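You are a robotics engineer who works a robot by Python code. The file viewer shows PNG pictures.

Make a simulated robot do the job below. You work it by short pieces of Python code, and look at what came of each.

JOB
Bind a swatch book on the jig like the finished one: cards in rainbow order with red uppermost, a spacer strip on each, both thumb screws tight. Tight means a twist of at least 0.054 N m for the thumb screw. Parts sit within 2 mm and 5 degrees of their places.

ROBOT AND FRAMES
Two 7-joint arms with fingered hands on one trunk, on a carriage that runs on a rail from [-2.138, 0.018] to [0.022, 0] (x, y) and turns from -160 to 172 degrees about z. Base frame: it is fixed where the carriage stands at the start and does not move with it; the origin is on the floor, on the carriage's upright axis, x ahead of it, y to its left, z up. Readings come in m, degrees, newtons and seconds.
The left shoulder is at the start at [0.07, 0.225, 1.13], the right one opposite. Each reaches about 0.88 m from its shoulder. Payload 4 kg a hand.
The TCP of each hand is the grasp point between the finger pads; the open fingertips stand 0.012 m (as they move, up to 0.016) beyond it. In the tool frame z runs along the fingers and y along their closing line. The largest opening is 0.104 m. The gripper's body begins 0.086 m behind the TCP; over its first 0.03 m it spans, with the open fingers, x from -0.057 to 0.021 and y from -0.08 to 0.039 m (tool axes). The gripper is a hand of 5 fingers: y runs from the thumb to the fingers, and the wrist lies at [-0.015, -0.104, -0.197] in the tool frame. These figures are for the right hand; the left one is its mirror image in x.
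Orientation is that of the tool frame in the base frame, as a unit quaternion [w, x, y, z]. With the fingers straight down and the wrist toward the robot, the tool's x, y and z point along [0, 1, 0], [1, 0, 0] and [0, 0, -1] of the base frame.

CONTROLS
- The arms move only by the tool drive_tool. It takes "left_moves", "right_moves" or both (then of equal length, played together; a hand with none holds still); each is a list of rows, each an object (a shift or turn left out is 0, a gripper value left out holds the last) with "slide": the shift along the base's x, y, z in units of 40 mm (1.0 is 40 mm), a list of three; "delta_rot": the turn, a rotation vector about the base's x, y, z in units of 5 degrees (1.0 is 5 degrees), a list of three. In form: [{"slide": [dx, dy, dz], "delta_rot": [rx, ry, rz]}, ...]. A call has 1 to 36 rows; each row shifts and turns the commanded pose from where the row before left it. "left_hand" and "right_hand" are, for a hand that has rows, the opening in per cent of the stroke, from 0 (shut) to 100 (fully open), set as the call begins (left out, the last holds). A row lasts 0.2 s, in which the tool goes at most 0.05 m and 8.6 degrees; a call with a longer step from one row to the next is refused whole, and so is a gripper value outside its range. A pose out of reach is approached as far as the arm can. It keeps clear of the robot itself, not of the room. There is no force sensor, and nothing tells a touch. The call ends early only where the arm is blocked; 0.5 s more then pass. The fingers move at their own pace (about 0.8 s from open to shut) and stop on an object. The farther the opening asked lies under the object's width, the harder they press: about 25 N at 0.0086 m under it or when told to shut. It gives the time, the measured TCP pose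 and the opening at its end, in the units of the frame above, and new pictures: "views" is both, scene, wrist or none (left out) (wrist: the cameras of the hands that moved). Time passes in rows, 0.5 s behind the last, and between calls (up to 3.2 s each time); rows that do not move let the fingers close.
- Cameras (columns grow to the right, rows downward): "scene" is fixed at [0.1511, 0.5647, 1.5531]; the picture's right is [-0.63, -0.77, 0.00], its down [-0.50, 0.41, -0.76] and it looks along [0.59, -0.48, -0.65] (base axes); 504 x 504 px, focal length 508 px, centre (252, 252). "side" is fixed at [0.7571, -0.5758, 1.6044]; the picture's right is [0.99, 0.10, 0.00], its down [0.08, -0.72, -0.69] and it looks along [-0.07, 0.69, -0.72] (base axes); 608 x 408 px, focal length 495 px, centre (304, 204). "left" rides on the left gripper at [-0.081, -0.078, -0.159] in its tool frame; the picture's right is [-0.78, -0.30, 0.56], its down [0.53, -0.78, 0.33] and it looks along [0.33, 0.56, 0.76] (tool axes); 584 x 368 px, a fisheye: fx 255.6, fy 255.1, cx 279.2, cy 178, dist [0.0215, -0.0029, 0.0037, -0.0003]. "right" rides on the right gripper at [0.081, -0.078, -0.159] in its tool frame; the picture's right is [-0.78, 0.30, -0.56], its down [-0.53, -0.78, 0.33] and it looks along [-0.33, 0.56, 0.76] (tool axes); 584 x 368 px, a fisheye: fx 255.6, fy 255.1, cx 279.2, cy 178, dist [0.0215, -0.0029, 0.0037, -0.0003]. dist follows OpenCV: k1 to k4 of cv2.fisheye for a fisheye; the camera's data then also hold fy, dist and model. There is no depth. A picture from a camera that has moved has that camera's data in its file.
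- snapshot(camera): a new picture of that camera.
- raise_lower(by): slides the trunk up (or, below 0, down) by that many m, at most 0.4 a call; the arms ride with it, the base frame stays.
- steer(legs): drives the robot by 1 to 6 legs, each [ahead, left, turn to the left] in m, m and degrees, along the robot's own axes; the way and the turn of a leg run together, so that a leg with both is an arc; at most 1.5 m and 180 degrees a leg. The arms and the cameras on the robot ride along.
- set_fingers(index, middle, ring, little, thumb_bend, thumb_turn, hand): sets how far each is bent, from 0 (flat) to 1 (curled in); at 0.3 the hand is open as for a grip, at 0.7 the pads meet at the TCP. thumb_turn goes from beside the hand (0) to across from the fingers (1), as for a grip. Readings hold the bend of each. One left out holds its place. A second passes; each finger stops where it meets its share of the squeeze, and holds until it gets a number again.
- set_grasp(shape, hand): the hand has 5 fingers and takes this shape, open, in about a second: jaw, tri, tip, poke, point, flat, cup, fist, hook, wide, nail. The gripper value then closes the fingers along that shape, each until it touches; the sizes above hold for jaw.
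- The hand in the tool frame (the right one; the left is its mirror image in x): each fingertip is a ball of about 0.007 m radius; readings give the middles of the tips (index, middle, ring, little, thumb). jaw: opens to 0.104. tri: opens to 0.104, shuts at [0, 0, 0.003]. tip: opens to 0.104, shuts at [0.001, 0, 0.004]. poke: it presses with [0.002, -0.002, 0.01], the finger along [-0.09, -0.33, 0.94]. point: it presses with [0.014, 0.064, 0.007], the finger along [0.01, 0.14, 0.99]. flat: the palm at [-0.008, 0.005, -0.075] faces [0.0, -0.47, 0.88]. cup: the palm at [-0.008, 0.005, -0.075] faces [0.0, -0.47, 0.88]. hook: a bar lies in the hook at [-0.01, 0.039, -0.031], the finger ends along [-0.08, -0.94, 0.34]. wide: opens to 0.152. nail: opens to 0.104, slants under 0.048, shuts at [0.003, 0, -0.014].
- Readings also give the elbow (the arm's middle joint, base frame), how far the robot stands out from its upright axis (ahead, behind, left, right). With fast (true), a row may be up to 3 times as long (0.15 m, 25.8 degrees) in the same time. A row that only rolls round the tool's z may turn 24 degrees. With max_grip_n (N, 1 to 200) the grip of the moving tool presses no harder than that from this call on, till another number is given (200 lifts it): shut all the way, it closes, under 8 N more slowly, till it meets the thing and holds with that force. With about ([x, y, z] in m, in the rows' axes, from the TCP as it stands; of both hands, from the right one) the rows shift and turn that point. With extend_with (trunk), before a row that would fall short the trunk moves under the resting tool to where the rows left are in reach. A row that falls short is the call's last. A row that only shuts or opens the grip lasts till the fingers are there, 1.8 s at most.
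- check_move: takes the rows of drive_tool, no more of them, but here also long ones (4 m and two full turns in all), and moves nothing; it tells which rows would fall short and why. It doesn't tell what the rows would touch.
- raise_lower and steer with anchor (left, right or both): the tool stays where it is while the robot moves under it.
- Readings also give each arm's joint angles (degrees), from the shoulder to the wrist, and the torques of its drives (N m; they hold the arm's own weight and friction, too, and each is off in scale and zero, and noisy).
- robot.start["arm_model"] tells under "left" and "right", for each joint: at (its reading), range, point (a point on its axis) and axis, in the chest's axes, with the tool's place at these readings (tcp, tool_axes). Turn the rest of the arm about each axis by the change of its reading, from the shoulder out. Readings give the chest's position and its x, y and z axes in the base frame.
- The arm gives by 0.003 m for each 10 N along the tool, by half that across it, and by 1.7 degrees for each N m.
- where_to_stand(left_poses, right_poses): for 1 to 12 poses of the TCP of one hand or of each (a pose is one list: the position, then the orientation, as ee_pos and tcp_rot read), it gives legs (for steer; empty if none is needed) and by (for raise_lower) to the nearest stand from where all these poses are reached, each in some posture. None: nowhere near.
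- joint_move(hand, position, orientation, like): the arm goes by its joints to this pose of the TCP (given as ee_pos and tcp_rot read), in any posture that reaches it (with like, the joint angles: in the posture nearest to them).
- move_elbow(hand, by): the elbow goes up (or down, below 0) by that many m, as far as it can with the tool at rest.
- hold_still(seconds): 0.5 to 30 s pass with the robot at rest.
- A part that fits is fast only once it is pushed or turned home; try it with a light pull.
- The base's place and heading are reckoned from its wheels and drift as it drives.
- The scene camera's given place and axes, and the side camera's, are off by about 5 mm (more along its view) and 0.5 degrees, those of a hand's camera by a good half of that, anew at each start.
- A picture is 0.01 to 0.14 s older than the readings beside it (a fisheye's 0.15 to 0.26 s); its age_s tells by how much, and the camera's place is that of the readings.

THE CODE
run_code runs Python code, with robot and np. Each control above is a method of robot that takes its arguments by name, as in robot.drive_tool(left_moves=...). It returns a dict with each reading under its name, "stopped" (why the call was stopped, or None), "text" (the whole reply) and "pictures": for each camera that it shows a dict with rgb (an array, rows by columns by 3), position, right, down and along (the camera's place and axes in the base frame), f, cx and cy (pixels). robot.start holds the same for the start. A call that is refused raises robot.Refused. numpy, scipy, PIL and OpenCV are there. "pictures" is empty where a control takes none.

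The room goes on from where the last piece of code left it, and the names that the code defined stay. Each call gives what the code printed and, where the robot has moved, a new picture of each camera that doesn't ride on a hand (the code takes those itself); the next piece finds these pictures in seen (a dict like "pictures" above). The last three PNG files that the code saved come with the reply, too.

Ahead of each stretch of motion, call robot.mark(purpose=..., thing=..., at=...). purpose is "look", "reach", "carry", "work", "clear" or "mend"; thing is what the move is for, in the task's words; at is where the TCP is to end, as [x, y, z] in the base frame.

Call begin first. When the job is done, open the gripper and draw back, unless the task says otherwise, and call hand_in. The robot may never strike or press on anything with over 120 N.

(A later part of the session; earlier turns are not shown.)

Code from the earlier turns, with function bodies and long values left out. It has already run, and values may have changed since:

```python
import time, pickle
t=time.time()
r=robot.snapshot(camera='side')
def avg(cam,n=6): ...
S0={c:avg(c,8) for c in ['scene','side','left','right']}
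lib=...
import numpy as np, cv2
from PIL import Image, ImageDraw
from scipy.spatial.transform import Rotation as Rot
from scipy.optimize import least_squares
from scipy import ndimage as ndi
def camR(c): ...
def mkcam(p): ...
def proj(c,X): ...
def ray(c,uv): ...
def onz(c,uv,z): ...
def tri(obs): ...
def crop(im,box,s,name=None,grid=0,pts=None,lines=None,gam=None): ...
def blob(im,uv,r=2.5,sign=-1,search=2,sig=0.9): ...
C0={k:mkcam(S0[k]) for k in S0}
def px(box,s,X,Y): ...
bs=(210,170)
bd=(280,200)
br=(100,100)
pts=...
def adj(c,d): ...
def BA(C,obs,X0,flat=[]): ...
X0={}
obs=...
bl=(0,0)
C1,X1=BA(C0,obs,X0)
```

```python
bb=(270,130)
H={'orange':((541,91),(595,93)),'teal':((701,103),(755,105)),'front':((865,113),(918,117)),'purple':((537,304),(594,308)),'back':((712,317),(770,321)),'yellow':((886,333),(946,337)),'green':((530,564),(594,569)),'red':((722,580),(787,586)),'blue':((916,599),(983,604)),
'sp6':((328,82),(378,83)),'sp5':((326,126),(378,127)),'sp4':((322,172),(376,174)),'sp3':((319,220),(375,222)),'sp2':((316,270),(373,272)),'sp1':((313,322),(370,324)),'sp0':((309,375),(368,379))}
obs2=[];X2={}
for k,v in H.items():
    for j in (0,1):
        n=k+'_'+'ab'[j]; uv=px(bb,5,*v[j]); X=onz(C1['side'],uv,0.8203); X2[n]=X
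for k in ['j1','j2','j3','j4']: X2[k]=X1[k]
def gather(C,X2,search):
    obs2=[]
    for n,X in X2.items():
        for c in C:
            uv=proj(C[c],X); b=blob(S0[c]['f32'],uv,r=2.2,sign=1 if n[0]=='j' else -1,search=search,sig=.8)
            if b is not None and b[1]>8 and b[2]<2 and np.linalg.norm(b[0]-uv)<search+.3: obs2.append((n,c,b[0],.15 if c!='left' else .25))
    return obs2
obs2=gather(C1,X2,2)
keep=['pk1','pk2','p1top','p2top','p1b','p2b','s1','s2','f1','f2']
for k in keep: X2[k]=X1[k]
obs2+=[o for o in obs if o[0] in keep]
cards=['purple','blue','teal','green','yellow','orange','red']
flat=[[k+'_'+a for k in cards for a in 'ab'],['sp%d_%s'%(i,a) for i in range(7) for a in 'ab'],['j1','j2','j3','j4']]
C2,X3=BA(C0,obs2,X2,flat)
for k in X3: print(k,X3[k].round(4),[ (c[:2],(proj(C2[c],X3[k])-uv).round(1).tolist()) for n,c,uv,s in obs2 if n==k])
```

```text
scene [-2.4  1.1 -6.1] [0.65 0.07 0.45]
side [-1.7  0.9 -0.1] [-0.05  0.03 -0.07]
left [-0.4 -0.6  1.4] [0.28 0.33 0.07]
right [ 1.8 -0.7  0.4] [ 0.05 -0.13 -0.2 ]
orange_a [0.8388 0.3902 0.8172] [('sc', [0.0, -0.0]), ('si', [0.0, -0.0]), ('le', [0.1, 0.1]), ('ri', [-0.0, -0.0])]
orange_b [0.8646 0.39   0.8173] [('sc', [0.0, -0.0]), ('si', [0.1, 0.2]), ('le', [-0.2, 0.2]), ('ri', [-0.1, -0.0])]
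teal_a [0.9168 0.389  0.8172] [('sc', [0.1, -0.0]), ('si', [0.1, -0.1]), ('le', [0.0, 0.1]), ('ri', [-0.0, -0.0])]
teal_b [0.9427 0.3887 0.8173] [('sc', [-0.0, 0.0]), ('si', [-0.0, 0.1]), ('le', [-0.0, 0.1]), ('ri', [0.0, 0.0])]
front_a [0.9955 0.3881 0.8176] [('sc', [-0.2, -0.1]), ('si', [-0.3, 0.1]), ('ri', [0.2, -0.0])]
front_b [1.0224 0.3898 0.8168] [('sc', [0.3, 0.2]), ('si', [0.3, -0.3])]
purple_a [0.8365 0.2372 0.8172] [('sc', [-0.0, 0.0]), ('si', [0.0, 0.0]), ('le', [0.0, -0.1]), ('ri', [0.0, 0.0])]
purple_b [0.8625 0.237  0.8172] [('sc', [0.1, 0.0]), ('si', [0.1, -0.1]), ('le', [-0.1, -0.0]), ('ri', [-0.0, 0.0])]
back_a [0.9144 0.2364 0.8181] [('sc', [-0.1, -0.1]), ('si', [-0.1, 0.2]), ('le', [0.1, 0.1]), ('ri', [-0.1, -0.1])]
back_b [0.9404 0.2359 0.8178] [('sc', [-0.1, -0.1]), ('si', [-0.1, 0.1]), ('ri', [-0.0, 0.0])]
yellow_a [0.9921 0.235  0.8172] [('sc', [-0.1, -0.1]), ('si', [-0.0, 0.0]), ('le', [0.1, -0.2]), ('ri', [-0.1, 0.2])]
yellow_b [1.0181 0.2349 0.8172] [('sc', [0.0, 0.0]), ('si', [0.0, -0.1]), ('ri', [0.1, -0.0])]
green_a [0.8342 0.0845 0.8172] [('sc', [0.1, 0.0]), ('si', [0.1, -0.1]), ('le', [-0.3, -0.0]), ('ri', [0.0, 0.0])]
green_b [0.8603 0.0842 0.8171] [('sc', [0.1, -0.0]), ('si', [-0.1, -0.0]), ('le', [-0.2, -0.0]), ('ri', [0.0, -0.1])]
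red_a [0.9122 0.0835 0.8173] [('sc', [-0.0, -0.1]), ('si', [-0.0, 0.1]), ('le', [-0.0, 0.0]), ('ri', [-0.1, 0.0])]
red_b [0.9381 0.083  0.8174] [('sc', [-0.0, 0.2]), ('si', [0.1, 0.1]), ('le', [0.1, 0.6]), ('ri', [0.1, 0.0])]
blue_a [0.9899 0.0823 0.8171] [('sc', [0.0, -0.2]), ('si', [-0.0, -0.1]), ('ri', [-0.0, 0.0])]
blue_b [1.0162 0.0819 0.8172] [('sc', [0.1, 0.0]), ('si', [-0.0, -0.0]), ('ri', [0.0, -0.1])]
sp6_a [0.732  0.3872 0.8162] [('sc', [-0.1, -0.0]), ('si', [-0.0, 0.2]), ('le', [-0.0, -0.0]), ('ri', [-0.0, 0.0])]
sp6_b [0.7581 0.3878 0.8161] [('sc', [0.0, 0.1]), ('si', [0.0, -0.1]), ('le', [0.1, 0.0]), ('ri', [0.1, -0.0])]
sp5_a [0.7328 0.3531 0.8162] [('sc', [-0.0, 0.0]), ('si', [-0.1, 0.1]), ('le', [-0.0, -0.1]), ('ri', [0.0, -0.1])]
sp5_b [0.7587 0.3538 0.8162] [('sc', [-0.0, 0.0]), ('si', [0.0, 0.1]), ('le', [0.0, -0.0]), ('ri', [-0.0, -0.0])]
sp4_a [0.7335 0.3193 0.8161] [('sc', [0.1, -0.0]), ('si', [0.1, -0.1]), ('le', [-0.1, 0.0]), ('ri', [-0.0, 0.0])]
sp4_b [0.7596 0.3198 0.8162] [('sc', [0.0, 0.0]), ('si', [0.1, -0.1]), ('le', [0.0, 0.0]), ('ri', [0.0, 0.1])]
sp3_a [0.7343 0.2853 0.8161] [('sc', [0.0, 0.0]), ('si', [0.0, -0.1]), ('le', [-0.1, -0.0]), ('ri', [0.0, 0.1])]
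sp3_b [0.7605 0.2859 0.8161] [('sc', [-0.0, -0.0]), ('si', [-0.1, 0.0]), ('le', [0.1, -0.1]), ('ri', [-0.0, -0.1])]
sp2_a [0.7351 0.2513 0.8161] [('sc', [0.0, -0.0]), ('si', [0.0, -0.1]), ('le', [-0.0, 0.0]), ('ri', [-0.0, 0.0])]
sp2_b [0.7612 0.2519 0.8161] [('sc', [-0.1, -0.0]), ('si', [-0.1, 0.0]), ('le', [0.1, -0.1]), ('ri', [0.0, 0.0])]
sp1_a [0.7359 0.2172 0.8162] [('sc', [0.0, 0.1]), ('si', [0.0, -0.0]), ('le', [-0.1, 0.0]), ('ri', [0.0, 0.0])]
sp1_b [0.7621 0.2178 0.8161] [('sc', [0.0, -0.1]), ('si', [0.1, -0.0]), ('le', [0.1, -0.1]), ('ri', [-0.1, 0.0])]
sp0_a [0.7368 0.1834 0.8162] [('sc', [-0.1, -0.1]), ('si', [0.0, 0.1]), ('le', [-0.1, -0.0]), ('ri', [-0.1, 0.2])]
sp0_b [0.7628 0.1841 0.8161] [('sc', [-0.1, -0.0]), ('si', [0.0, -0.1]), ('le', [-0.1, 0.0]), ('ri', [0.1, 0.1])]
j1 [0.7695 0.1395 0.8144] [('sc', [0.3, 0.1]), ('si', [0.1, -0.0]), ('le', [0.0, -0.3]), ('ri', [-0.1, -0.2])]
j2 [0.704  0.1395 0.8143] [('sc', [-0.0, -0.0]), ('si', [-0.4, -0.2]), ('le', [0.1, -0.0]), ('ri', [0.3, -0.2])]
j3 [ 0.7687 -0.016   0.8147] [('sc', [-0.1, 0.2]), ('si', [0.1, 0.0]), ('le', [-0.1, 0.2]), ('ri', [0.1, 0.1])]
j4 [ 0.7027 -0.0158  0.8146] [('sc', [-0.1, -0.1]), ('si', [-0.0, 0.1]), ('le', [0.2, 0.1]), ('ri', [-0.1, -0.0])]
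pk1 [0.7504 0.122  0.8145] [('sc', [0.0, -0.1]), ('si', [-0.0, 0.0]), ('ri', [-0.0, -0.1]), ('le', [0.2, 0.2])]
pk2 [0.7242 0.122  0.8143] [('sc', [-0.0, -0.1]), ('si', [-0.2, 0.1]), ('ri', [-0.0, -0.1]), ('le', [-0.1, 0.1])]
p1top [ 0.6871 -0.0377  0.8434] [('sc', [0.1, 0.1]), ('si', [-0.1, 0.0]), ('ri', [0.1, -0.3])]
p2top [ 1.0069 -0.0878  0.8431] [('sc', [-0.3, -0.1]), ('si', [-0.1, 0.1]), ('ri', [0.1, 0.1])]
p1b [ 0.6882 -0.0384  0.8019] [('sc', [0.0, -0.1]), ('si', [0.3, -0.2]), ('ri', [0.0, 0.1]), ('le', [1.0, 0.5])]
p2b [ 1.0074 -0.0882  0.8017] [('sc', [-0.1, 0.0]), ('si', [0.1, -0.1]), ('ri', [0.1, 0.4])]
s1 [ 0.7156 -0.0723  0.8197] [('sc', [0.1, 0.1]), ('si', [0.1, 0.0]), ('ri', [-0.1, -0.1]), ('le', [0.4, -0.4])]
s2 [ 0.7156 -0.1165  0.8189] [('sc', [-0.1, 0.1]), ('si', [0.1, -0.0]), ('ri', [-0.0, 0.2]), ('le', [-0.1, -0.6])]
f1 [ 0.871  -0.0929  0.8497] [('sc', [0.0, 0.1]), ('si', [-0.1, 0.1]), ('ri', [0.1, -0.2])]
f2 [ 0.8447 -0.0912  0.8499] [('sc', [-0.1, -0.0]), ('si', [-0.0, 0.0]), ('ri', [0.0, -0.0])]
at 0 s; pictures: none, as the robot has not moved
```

```python
lib2=r'''
def rect(c,x0,x1,y0,y1,z,ppm=5,name=None,grid=0.01,pts=None,lines=None,gam=None):
    # picture: up = +x, left = +y
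    xs=np.arange(x1,x0,-.001/ppm); ys=np.arange(y1,y0,-.001/ppm)
    Xg,Yg=np.meshgrid(xs,ys,indexing='ij'); uv=proj(c,np.stack([Xg,Yg,np.full_like(Xg,z)],-1)).astype(np.float32)
    im=c['rgb']
    if gam: im=(255*(im/255.)**gam).astype(np.uint8)
    out=cv2.remap(im,uv[...,0],uv[...,1],cv2.INTER_CUBIC)
    I=Image.fromarray(out); d=ImageDraw.Draw(I)
    f=lambda p:((y1-p[1])*1000*ppm,(x1-p[0])*1000*ppm)
    if grid:
        for x in np.arange(np.ceil(x0/grid)*grid,x1,grid):
            Y=(x1-x)*1000*ppm; d.line([(0,Y),(8,Y)],fill=(255,0,0)); d.text((10,Y-5),'%d'%round(x*1000),fill=(255,0,0))
        for y in np.arange(np.ceil(y0/grid)*grid,y1,grid):
            X=(y1-y)*1000*ppm; d.line([(X,0),(X,8)],fill=(255,0,0)); d.text((X+2,8),'%d'%round(y*1000),fill=(255,0,0))
    if pts is not None:
        for p in pts:
            X,Y=f(p); d.line([(X-4,Y),(X+4,Y)],fill=(0,255,0)); d.line([(X,Y-4),(X,Y+4)],fill=(0,255,0))
    if lines is not None:
        for L in lines: d.line([f(p) for p in L],fill=(0,255,255))
    if name: I.save(name)
    return I
def tile(ims,name,cols=None):
    cols=cols or len(ims); rows=-(-len(ims)//cols); w=max(i.width for i in ims); h=max(i.height for i in ims)
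    T=Image.new('RGB',(w*cols,h*rows))
    for k,i in enumerate(ims): T.paste(i,((k%cols)*w,(k//cols)*h))
    T.save(name)
'''
open('lib.py','a').write(lib2); exec(lib2)
rect(C2['right'],.66,1.06,-.26,.43,.817,2,'a.png',.02)
rect(C2['right'],.67,.90,-.14,.21,.8155,4,'b.png',.01)
rect(C2['side'],.67,.90,-.14,.21,.8155,4,'c.png',.01)
```

```text
at 0 s; pictures: a.png, b.png, c.png
```

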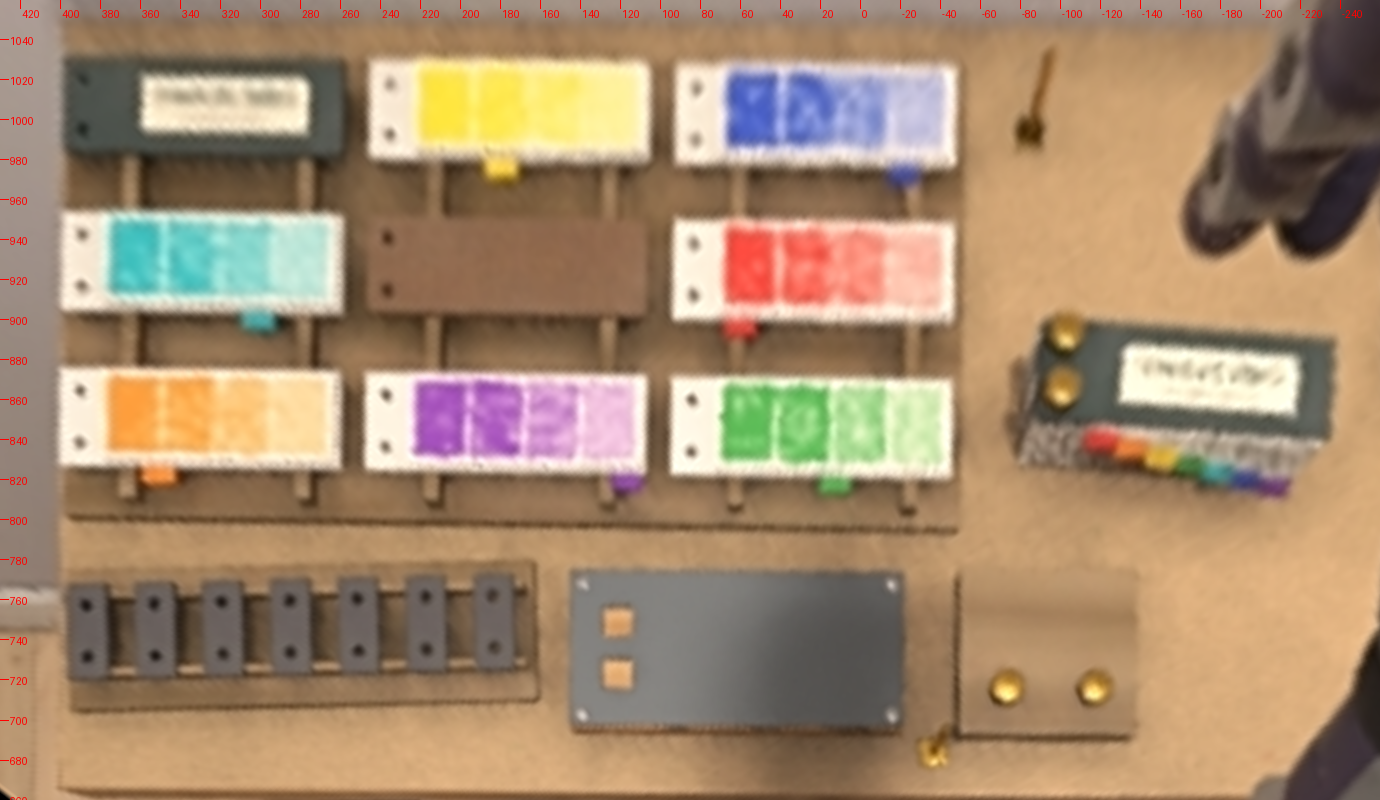

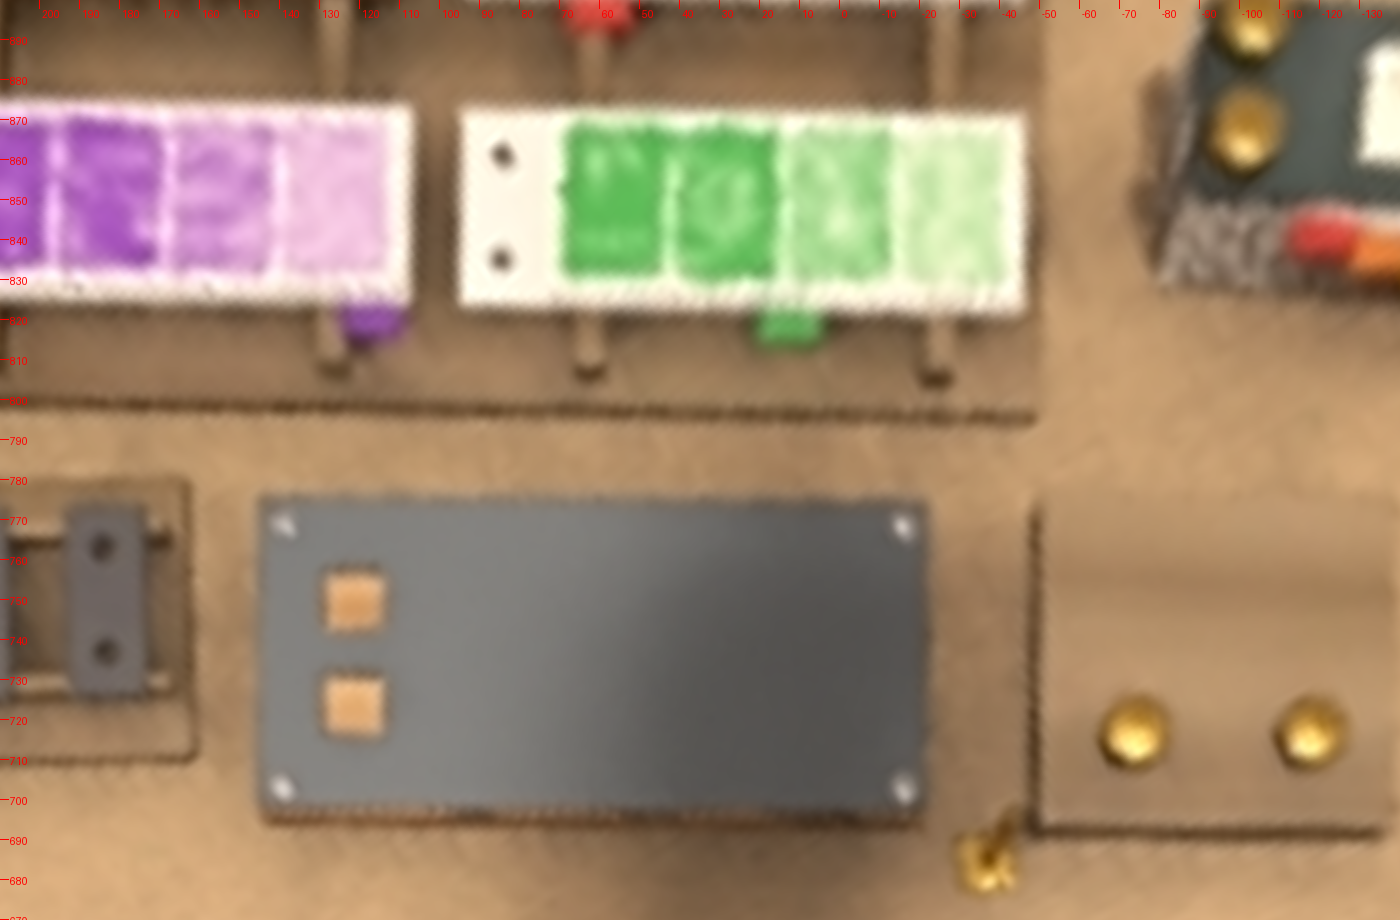

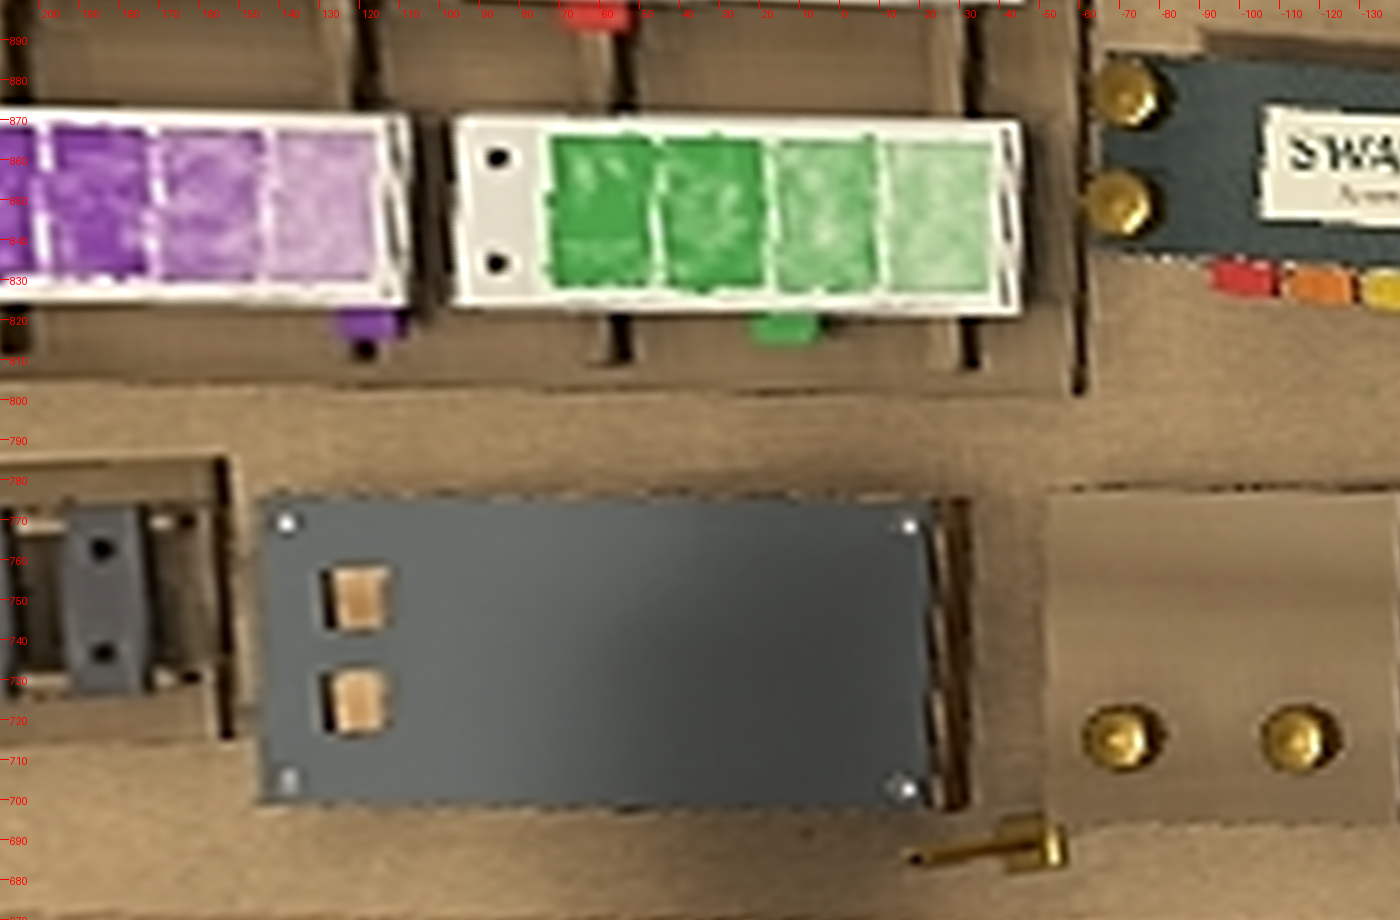

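```python
lib3=r'''
class Arm:
    def __init__(s,m):
        s.at=np.array(m['at']); s.rng=np.array(m['range']); s.P=np.array(m['point']); s.A=np.array(m['axis']); s.A/=np.linalg.norm(s.A,axis=1)[:,None]
        s.tcp=np.array(m['tcp']); u,_,vt=np.linalg.svd(np.array(m['tool_axes']).T); s.R0=u@vt
    def fk(s,q,jac=False):
        R=np.eye(3); t=np.zeros(3); ps=[]; ax=[]
        for i in range(7):
            ps.append(R@s.P[i]+t); ax.append(R@s.A[i])
            Ri=Rot.from_rotvec(s.A[i]*np.radians(q[i]-s.at[i])).as_matrix()
            t=t+R@(s.P[i]-Ri@s.P[i]); R=R@Ri
        p=R@s.tcp+t
        if jac:
            ax=np.array(ax); ps=np.array(ps)
            return p,R@s.R0,ps,np.vstack([np.cross(ax,p-ps).T,ax.T])
        return p,R@s.R0,np.array(ps)
    def ik(s,p,R,q0,it=60,mar=2):
        q=np.array(q0,float)
        for k in range(it):
            P_,R_,ps,J=s.fk(q,True); e=np.r_[p-P_,Rot.from_matrix(R@R_.T).as_rotvec()*.2]; J[3:]*=.2
            if np.linalg.norm(e)<2e-5: break
            free=np.ones(7,bool)
            for _ in range(3):
                Jf=J*free; dq=np.degrees(Jf.T@np.linalg.solve(Jf@Jf.T+1e-4*np.eye(6),e))
                bad=((q+dq<s.rng[:,0]+mar)|(q+dq>s.rng[:,1]-mar))&((q<=s.rng[:,0]+mar+1e-6)|(q>=s.rng[:,1]-mar-1e-6))&free
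                if not bad.any(): break
                free&=~bad
            dq*=min(1,15/(np.abs(dq).max()+1e-9)); q=np.clip(q+dq,s.rng[:,0]+mar,s.rng[:,1]-mar)
        return q,np.linalg.norm(e)
def q2R(q): return Rot.from_quat([q[1],q[2],q[3],q[0]]).as_matrix()
def R2q(R):
    x,y,z,w=Rot.from_matrix(R).as_quat(); return [float(w),float(x),float(y),float(z)]
def Rz(a): return Rot.from_euler('z',a,degrees=True).as_matrix()
def Ry(a): return Rot.from_euler('y',a,degrees=True).as_matrix()
def Rx(a): return Rot.from_euler('x',a,degrees=True).as_matrix()
RD=np.array([[0,1,0],[1,0,0],[0,0,-1.]])
'''
open('lib.py','a').write(lib3); exec(lib3)
AR={h:Arm(robot.start['arm_model'][h]) for h in ('left','right')}
a=AR['right']
for e in (2,5,10,15,20,25,30,40,60):
    q=a.at.copy(); q[3]=e; p,R,ps=a.fk(q); print(e,np.linalg.norm(ps[5]-ps[1]).round(4))
qd=R2q(RD)
T={'front':(1.008,.33,.816),'yellow':(1.004,.176,.816),'blue':(1.002,.023,.816),'post2':(1.007,-.088,.83),'teal':(.929,.33,.816),'back':(.927,.177,.816),'red':(.924,.024,.816),'orange':(.851,.33,.816),'jig':(.737,.06,.82)}
for k,p in T.items():
    for h in ('left','right'):
        r=robot.where_to_stand(**{h+'_poses':[list(p)+qd]}); print(k,h,r['text'][:300])
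```

```text
2 0.6606
5 0.6611
10 0.661
15 0.6596
20 0.657
25 0.6531
30 0.6479
40 0.6339
60 0.5917
front left legs: None
by: None
front right legs: None
by: None
yellow left legs: None
by: None
yellow right legs: None
by: None
blue left legs: None
by: None
blue right legs: None
by: None
post2 left legs: None
by: None
post2 right legs: None
by: None
teal left legs: None
by: None
teal right legs: None
by: None
back left legs: [[0.0, 0.0, -60.0]]
by: -0.1
back right legs: [[0.0, 0.0, 90.0]]
by: -0.1
red left legs: [[0.0, 0.0, -60.0]]
by: -0.1
red right legs: [[0.0, 0.0, 60.0]]
by: -0.1
orange left legs: [[0.0, 0.0, -30.0]]
by: -0.1
orange right legs: [[0.0, 0.0, 90.0]]
by: -0.1
jig left legs: [[0.0, 0.0, -15.0]]
by: 0.0
jig right legs: [[0.0, 0.0, 30.0]]
by: 0.0
at 0 s; pictures: scene, side
```

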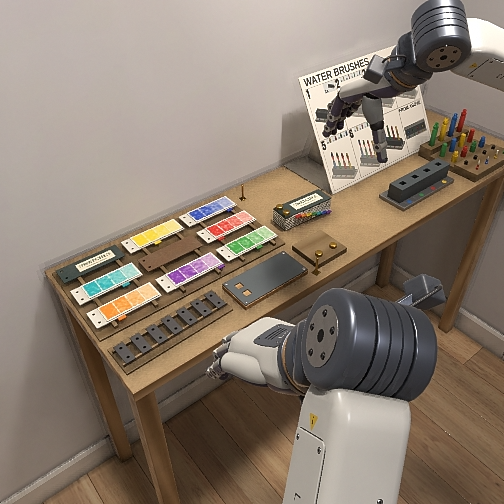

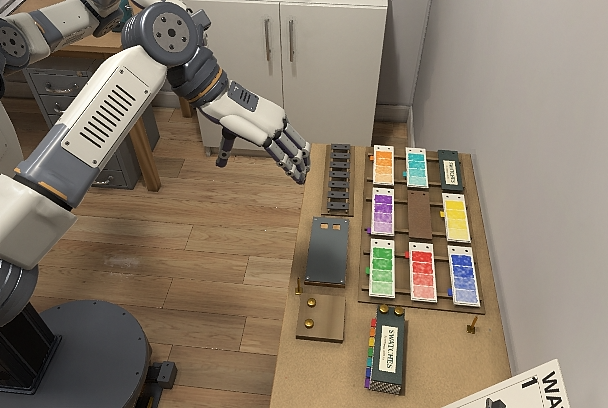

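```python
crop(S0['side']['rgb'],(0,0,608,408),2,'a.png',20)
crop(S0['scene']['rgb'],(0,0,504,504),2,'b.png',20)
crop(S0['left']['rgb'],(0,0,584,368),2,'c.png',20)
```

```text
at 0 s; pictures: a.png, b.png, c.png
```

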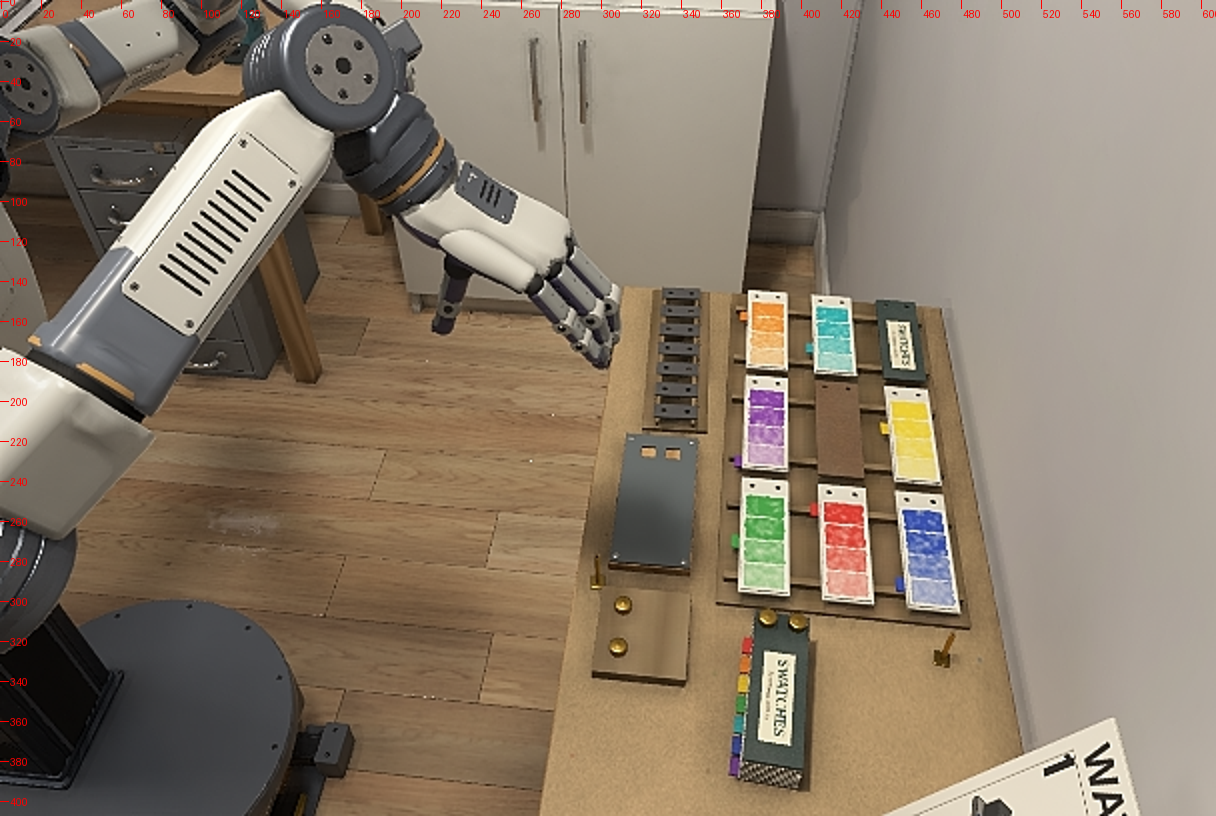

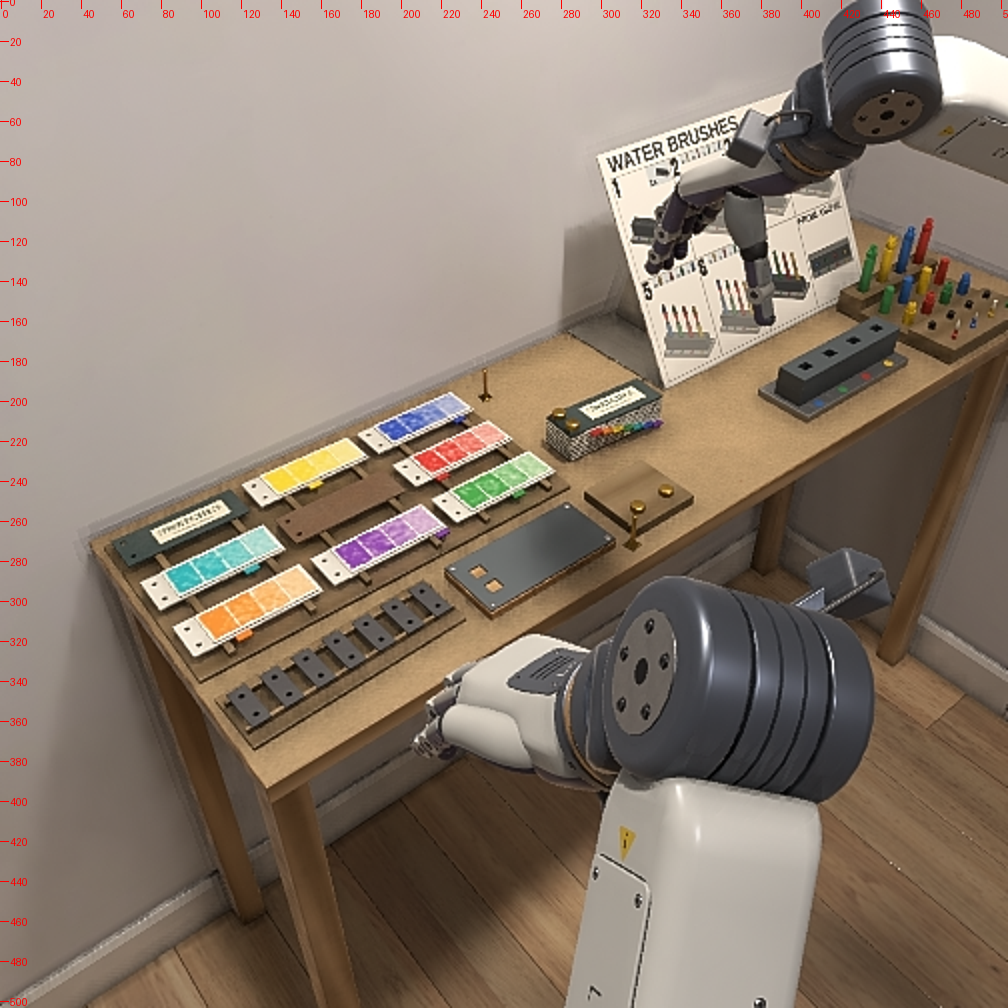

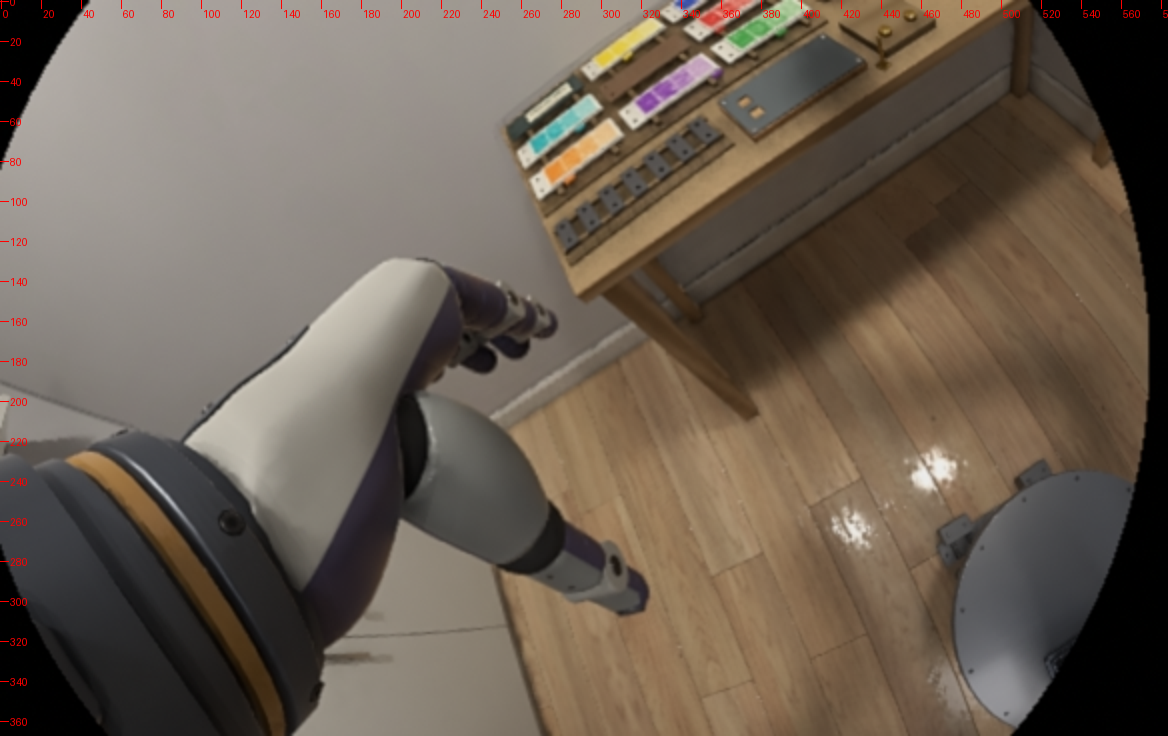

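```python
for n,c,uv,z in [('desk leg','side',(154,190),0),('cab','side',(207,155),0),('skirt corner','side',(407,123),0),('wall corner top of skirt','side',(412,106),.1),('tbl far-left','side',(471,154),.8),('tbl far','side',(511,372),.8),('tbl far-left','scene',(45,272),.8),('tbl far','scene',(283,168),.8),('tbl near','scene',(135,394),.8),('skirt','scene',(45,496),0),('skirt','scene',(104,463),0),('skirt','left',(255,215),0),('skirt','left',(320,173),0),('skirt','left',(440,87),0),('sign','scene',(332,193),.8)]:
    print(n,onz(C2[c],np.array(uv,float),z).round(3))
# wall corner: vertical line
for uv in [(412,100),(428,5)]:
    d=ray(C2['side'],np.array(uv,float)); print(d[0]/d[1])
crop(S0['scene']['rgb'],(30,150,300,300),5,'a.png',10,lines=[proj(C2['scene'],np.array([[x,.40,.8],[x,-.3,.8]])) for x in (1.05,)])
crop(S0['side']['rgb'],(400,90,540,400),4,'b.png',10)
```

```text
desk leg [-0.105  0.978  0.   ]
cab [0.08  1.246 0.   ]
skirt corner [1.079 1.613 0.   ]
wall corner top of skirt [1.091 1.626 0.1  ]
tbl far-left [1.072 0.41  0.8  ]
tbl far [ 1.066 -0.163  0.8  ]
tbl far-left [1.062 0.412 0.8  ]
tbl far [ 1.052 -0.269  0.8  ]
tbl near [0.666 0.412 0.8  ]
skirt [1.076 0.632 0.   ]
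skirt [1.058 0.447 0.   ]
skirt [1.058 1.068 0.   ]
skirt [1.056 0.566 0.   ]
skirt [ 1.079 -0.292  0.   ]
sign [ 0.879 -0.285  0.8  ]
0.14975893683076005
0.14657935241079378
at 0 s; pictures: a.png, b.png
```

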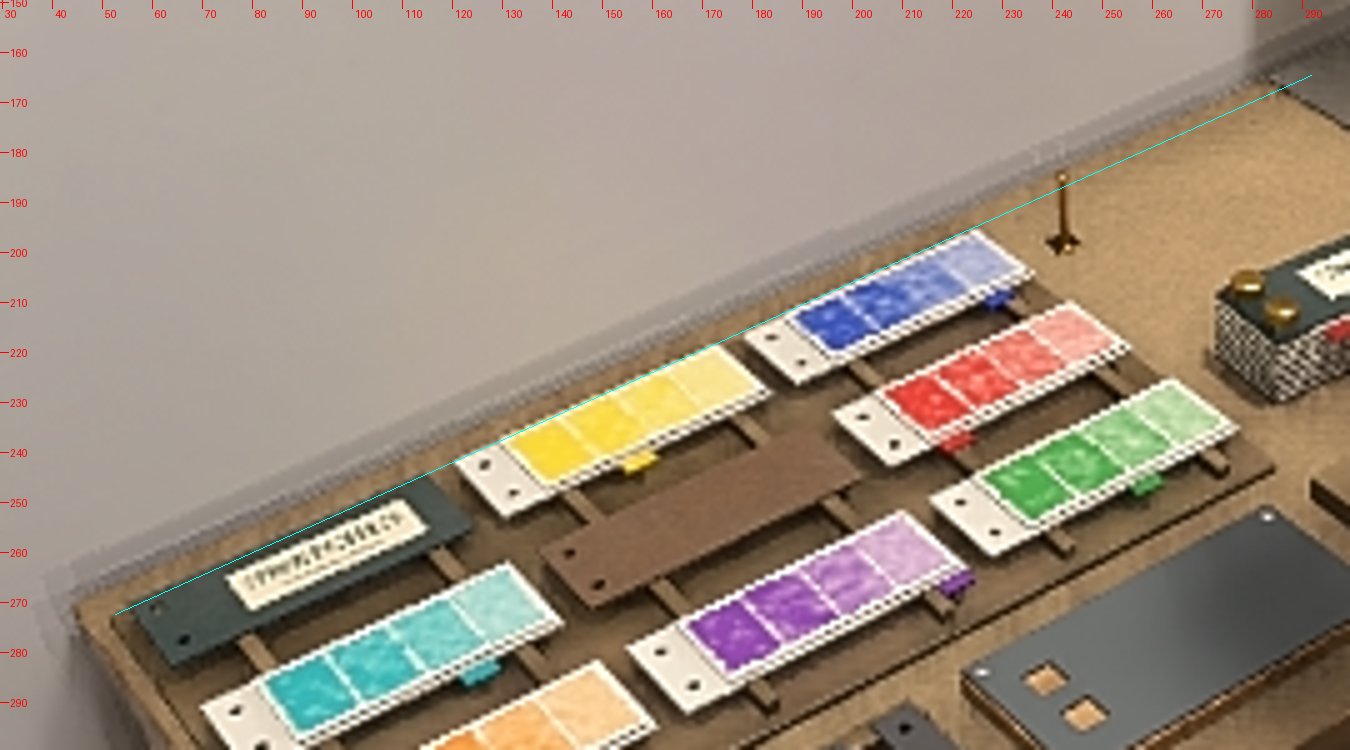

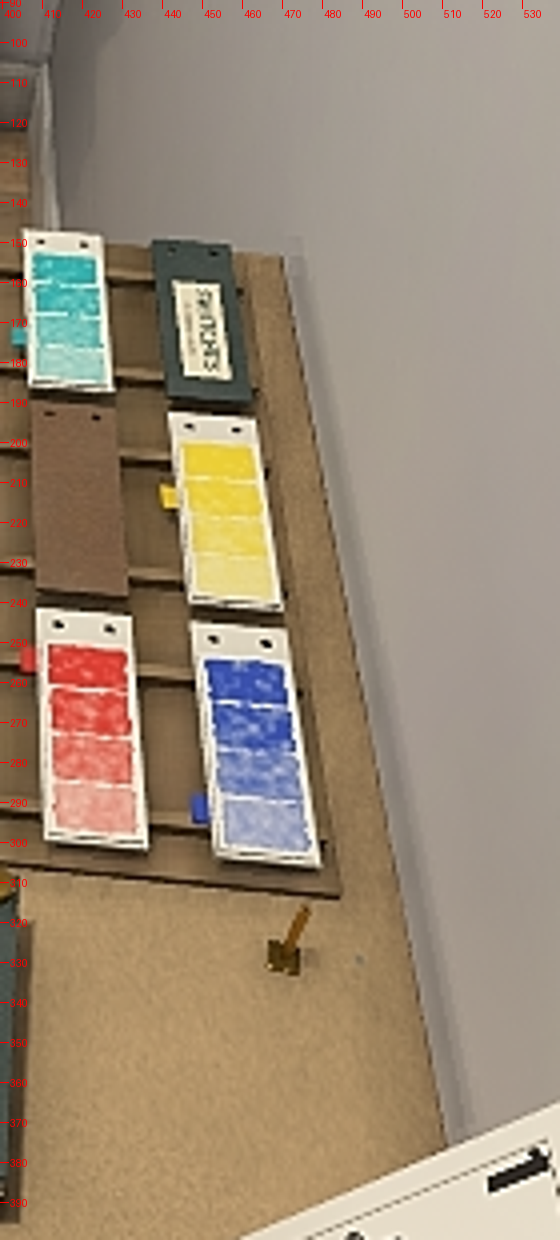

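```python
LOG=[]
def show(r,full=False):
    global ST
    ST=r; LOG.append({k:v for k,v in r.items() if k!='pictures'})
    R=q2R(r['right_tcp_rot']); e=Rot.from_matrix(R@RD.T).as_rotvec()
    print('t',r.get('clock'),'stopped',r['stopped'],'tcp',r['right_ee_pos'],'rotv',np.degrees(e).round(2),'w',r['right_width'],r['right_shape'])
    print('  q',r['right_joint angles'],'elbow',r['right_elbow'],'chest',r['chest position'],'base',r['robot x, y, heading'])
    print('  bend',r['right_bend'],'tips',r['right_fingertips']); print('  tq',r['right_joint torques'])
    if full: print(r['text'])
robot.mark(purpose='reach',thing='binding post',at=[0.688,-0.038,0.835])
r=robot.steer(legs=[[0.021,0,0],[0,0,77]],anchor='right'); show(r,True)
```

```text
t 11.9 stopped None tcp [0.6349, -0.0411, 1.1291] rotv [ 0.   -0.16  0.57] w 0.1035 jaw
  q [101.2, 136.5, -48.5, 123.7, -104.2, 115.0, -131.9] elbow [0.4419, -0.2654, 1.0948] chest [0.0218, 0.0007, 1.128] base [0.0229, 0.0009, 77.3]
  bend [0.3, 0.3, 0.3, 0.3, 0.3, 0.97] tips [[0.0064, 0.0583, 0.0028], [-0.0113, 0.0597, 0.0035], [-0.0276, 0.0583, -0.0004], [-0.042, 0.0567, -0.0192], [-0.0001, -0.0589, 0.0027]]
  tq [-8.83, -1.75, 7.54, 0.99, -0.76, -0.2, -0.07]
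clock: 11.9
left_ee_pos: [-0.2388, 0.4449, 1.0719]
left_tcp_rot: [0.001, 0.11, 0.994, 0.0]
left_width: 0.1036
left_shape: jaw
left_bend: [0.3, 0.3, 0.3, 0.3, 0.3, 0.97]
left_fingertips: [[-0.006, 0.0585, 0.0027], [0.0104, 0.0587, 0.004], [0.0284, 0.0596, 0.0004], [0.042, 0.057, -0.0185], [-0.0007, -0.0588, 0.0016]]
left_joint angles: [23.0, 74.7, 19.3, 136.2, 83.0, -104.0, 41.0]
left_joint torques: [7.4, 9.72, 4.67, -1.57, -0.66, 0.61, -0.13]
left_elbow: [-0.4943, 0.239, 1.0598]
right_ee_pos: [0.6349, -0.0411, 1.1291]
right_tcp_rot: [0.001, 0.704, 0.711, 0.001]
right_width: 0.1035
right_shape: jaw
right_bend: [0.3, 0.3, 0.3, 0.3, 0.3, 0.97]
right_fingertips: [[0.0064, 0.0583, 0.0028], [-0.0113, 0.0597, 0.0035], [-0.0276, 0.0583, -0.0004], [-0.042, 0.0567, -0.0192], [-0.0001, -0.0589, 0.0027]]
right_joint angles: [101.2, 136.5, -48.5, 123.7, -104.2, 115.0, -131.9]
right_joint torques: [-8.83, -1.75, 7.54, 0.99, -0.76, -0.2, -0.07]
right_elbow: [0.4419, -0.2654, 1.0948]
trunk travel left (down, up): [-0.623, 0.317]
robot x, y, heading: [0.0229, 0.0009, 77.3]
stands out: [0.453, 0.622, 2.353, 0.686]
chest position: [0.0218, 0.0007, 1.128]
chest axes: [[0.2175, 0.9761, 0.0001], [-0.9761, 0.2175, -0.0001], [-0.0001, -0.0001, 1.0]]
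at 12 s; pictures: scene, side
```

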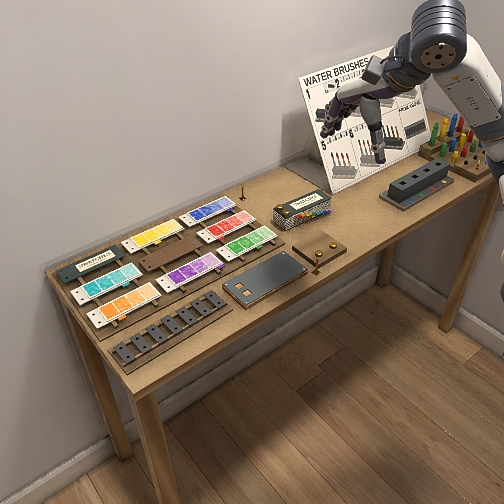

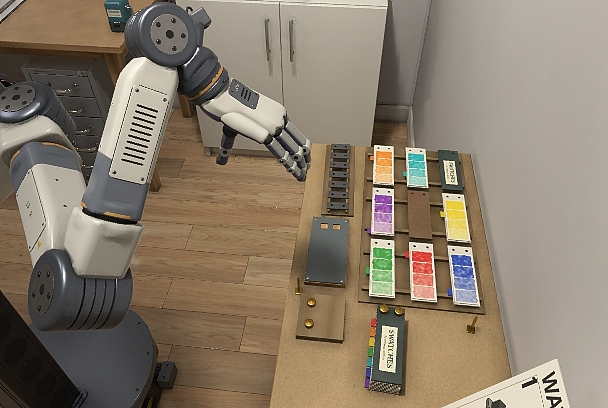

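```python
VIEWS=[]
def look(n=6,tag='',cam='right'):
    p=avg(cam,n); c=mkcam(p); c['f32']=p['f32']; c['tag']=tag; c['tcp']=np.array(ST['right_ee_pos']); c['Rt']=q2R(ST['right_tcp_rot']); c['cam']=cam; c['q']=ST['right_joint angles']; c['chest']=ST['chest position']; c['tips']=np.array(ST['right_fingertips'])
    if cam=='right': VIEWS.append(c)
    else:
        c['R']=C2[cam]['R']; c['t']=C2[cam]['t']
    return c
v=look(6,'after turn')
F0={k:look(4,cam=k) for k in ('scene','side')}
r=robot.raise_lower(by=-0.105); show(r)
r=robot.set_grasp(shape='tip',hand='right'); show(r)
v=look(6,'tip open'); crop(v['rgb'],(0,0,584,368),2,'a.png')
```

```text
t 13.8 stopped None tcp [0.6354, -0.0412, 1.0238] rotv [ 0.   -0.16  0.65] w 0.1035 jaw
  q [100.8, 136.4, -48.0, 123.5, -103.9, 115.1, -131.9] elbow [0.4453, -0.261, 0.9918] chest [0.0209, 0.0006, 1.0221] base [0.0229, 0.0009, 77.3]
  bend [0.3, 0.3, 0.3, 0.3, 0.3, 0.97] tips [[0.0064, 0.0583, 0.0028], [-0.0113, 0.0597, 0.0035], [-0.0276, 0.0583, -0.0004], [-0.042, 0.0567, -0.0192], [-0.0001, -0.0589, 0.0027]]
  tq [-8.7, -1.72, 6.95, 0.91, -0.85, -0.22, -0.07]
t 14.7 stopped None tcp [0.6355, -0.0413, 1.0236] rotv [ 0.   -0.16  0.57] w 0.0977 tip
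  q [100.8, 136.4, -48.0, 123.5, -103.9, 115.1, -131.9] elbow [0.4451, -0.2625, 0.9858] chest [0.021, 0.0007, 1.0221] base [0.0229, 0.0009, 77.3]
  bend [0.31, 0.9, 0.92, 0.92, 0.3, 0.97] tips [[-0.0005, 0.058, 0.002], [-0.0092, -0.0026, -0.0434], [-0.025, -0.0076, -0.0501], [-0.0359, -0.0091, -0.0559], [-0.0001, -0.0589, 0.0027]]
  tq [-9.27, -1.63, 7.37, 0.75, -0.63, -0.19, -0.15]
at 15 s; pictures: scene, side, a.png
```

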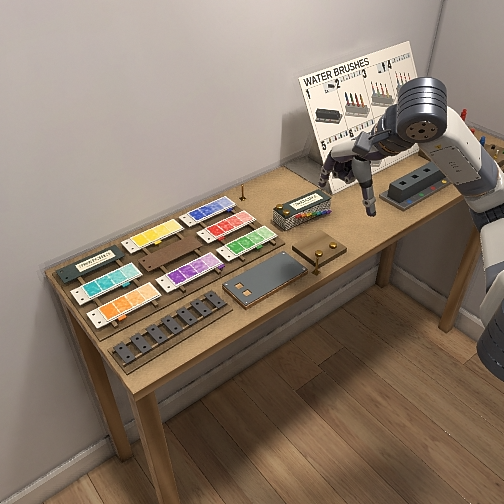

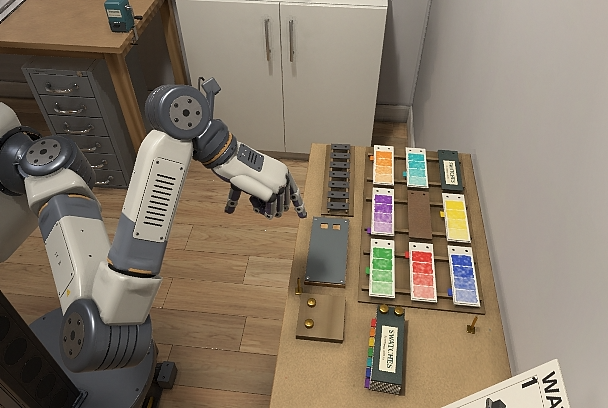

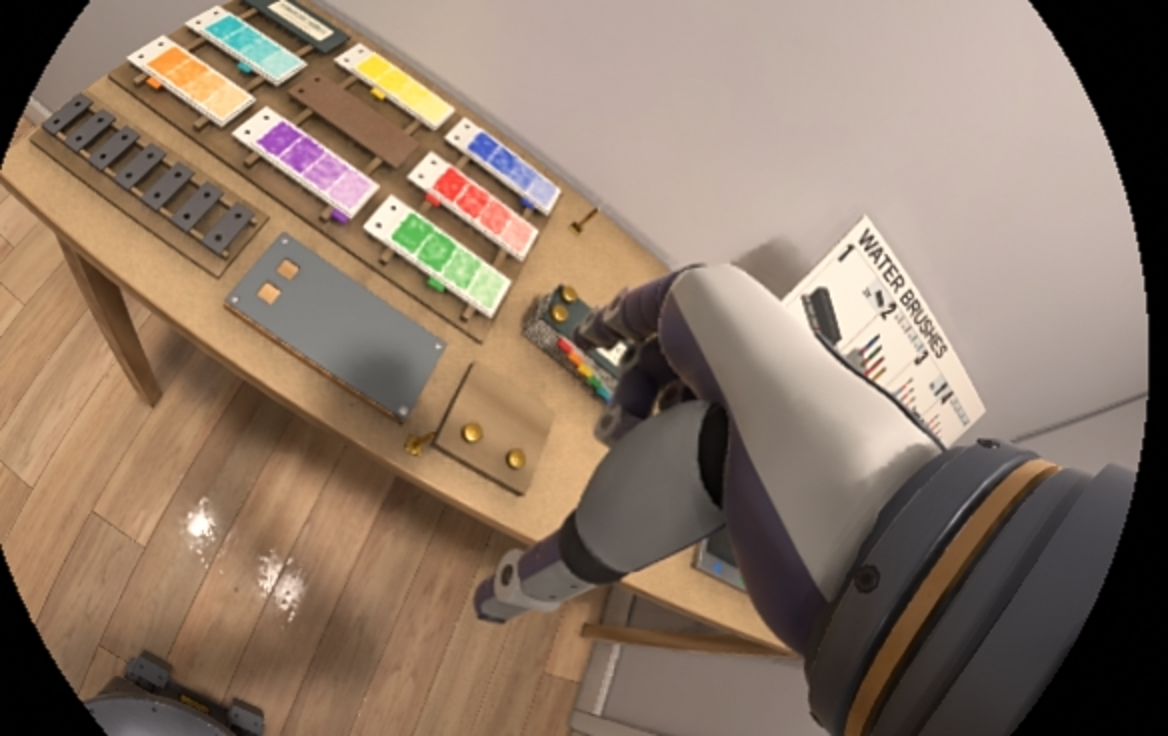

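```python
lib4=r'''
def rows_path(p0,R0,wps,vmax=0.035,wmax=6.0,blend=0.0,nmin=1,slow_end=True):
    # wps: list of (p,R); straight legs with rounded corners, eased at both ends; returns rows
    P=[np.array(p0,float)]+[np.array(w[0],float) for w in wps]; Rs=[R0]
    for w in wps: Rs.append(w[1] if w[1] is not None else Rs[-1])
    rv=[Rot.from_matrix(R@R0.T).as_rotvec() for R in Rs]
    V=np.hstack([np.array(P),np.array(rv)])
    sc=np.array([1/vmax]*3+[1/np.radians(wmax)]*3)
    def L(d): return max(np.linalg.norm(d[:3]*sc[:3]),np.linalg.norm(d[3:]*sc[3:]))
    pts=[V[0]]
    for i in range(1,len(V)-1):
        a=V[i-1]-V[i]; b=V[i+1]-V[i]; bl=blend[i-1] if np.ndim(blend) else blend
        fa=min(.5,bl/(np.linalg.norm(a[:3])+1e-9)); fb=min(.5,bl/(np.linalg.norm(b[:3])+1e-9))
        for t in np.linspace(0,1,9): pts.append(V[i]+(1-t)**2*fa*a+t*t*fb*b)
    pts.append(V[-1]); pts=np.array(pts)
    s=np.r_[0,np.cumsum([L(d) for d in np.diff(pts,axis=0)])]+np.arange(len(pts))*1e-9
    tot=s[-1]
    n=max(nmin,int(np.ceil(tot*1.0+(2 if tot>1 else 0))))
    w=np.ones(n)
    if n>=5: w[0]=.35;w[1]=.75;w[-1]=.25;w[-2]=.65
    elif n>=3: w[0]=.6;w[-1]=.5
    ss=np.r_[0,np.cumsum(w)]/w.sum()*tot
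    Q=np.array([np.interp(ss,s,pts[:,k]) for k in range(6)]).T; Q[-1]=V[-1]
    rows=[]
    for a,b in zip(Q[:-1],Q[1:]):
        dr=(Rot.from_rotvec(b[3:])*Rot.from_rotvec(a[3:]).inv()).as_rotvec()
        rows.append({'slide':[float(x) for x in (b[:3]-a[:3])/0.04],'delta_rot':[float(x) for x in np.degrees(dr)/5]})
    return rows,P[-1],Rs[-1]
'''
open('lib.py','a').write(lib4); exec(lib4)
CMD=[np.array(ST['right_ee_pos']),q2R(ST['right_tcp_rot'])]
def go(wps,hand=None,check=False,extra=0,grip=None,**kw):
    rows,p,R=rows_path(CMD[0],CMD[1],wps,**kw)
    rows+=[{'slide':[0,0,0]}]*extra
    if check:
        r=robot.check_move(right_moves=rows); print(len(rows),r['text']); return r
    a=dict(right_moves=rows)
    if hand is not None: a['right_hand']=float(hand)
    if grip is not None: a['max_grip_n']=grip
    r=robot.drive_tool(**a); CMD[0]=p; CMD[1]=R; show(r)
    print('  rows',len(rows),'err mm',((np.array(r['right_ee_pos'])-p)*1000).round(1),'deg',np.degrees(Rot.from_matrix(q2R(r['right_tcp_rot'])@R.T).as_rotvec()).round(2))
    if r['stopped']: print(r['text'][:500])
    return r
go([((0.688,-0.038,0.875),RD)],check=True)
r=go([((0.688,-0.038,0.875),RD)],hand=25)
v=look(6,'hover p1'); crop(v['rgb'],(0,0,584,368),2,'a.png',20)
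sc=look(3,cam='scene'); sd=look(3,cam='side')
tile([crop(sc['rgb'],(270,180,400,300),5,grid=10),crop(sd['rgb'],(230,200,360,320),5,grid=10)],'b.png')
```

```text
7 every row is in reach
right fingertips at the last pose, as now bent (base frame): [[0.745, -0.038, 0.873], [0.684, -0.047, 0.922], [0.68, -0.063, 0.93], [0.68, -0.074, 0.937], [0.627, -0.038, 0.873]]
t 18.9 stopped None tcp [0.6895, -0.0387, 0.8759] rotv [-0.08  0.24  0.  ] w 0.0244 tip
  q [109.1, 146.4, -80.6, 125.1, -121.2, 91.6, -132.9] elbow [0.3978, -0.2783, 0.937] chest [0.021, 0.0004, 1.0226] base [0.0229, 0.0009, 77.3]
  bend [0.59, 0.93, 0.95, 0.96, 0.6, 1.0] tips [[-0.0005, 0.0202, 0.0042], [-0.0085, -0.0046, -0.047], [-0.0253, -0.0071, -0.0561], [-0.0361, -0.0079, -0.0621], [-0.0002, -0.0208, 0.003]]
  tq [-9.35, -2.8, 8.6, 3.35, -0.84, -0.25, -0.02]
  rows 7 err mm [ 1.5 -0.7  0.9] deg [-0.08  0.24  0.  ]
at 19 s; pictures: scene, side, a.png, b.png
```

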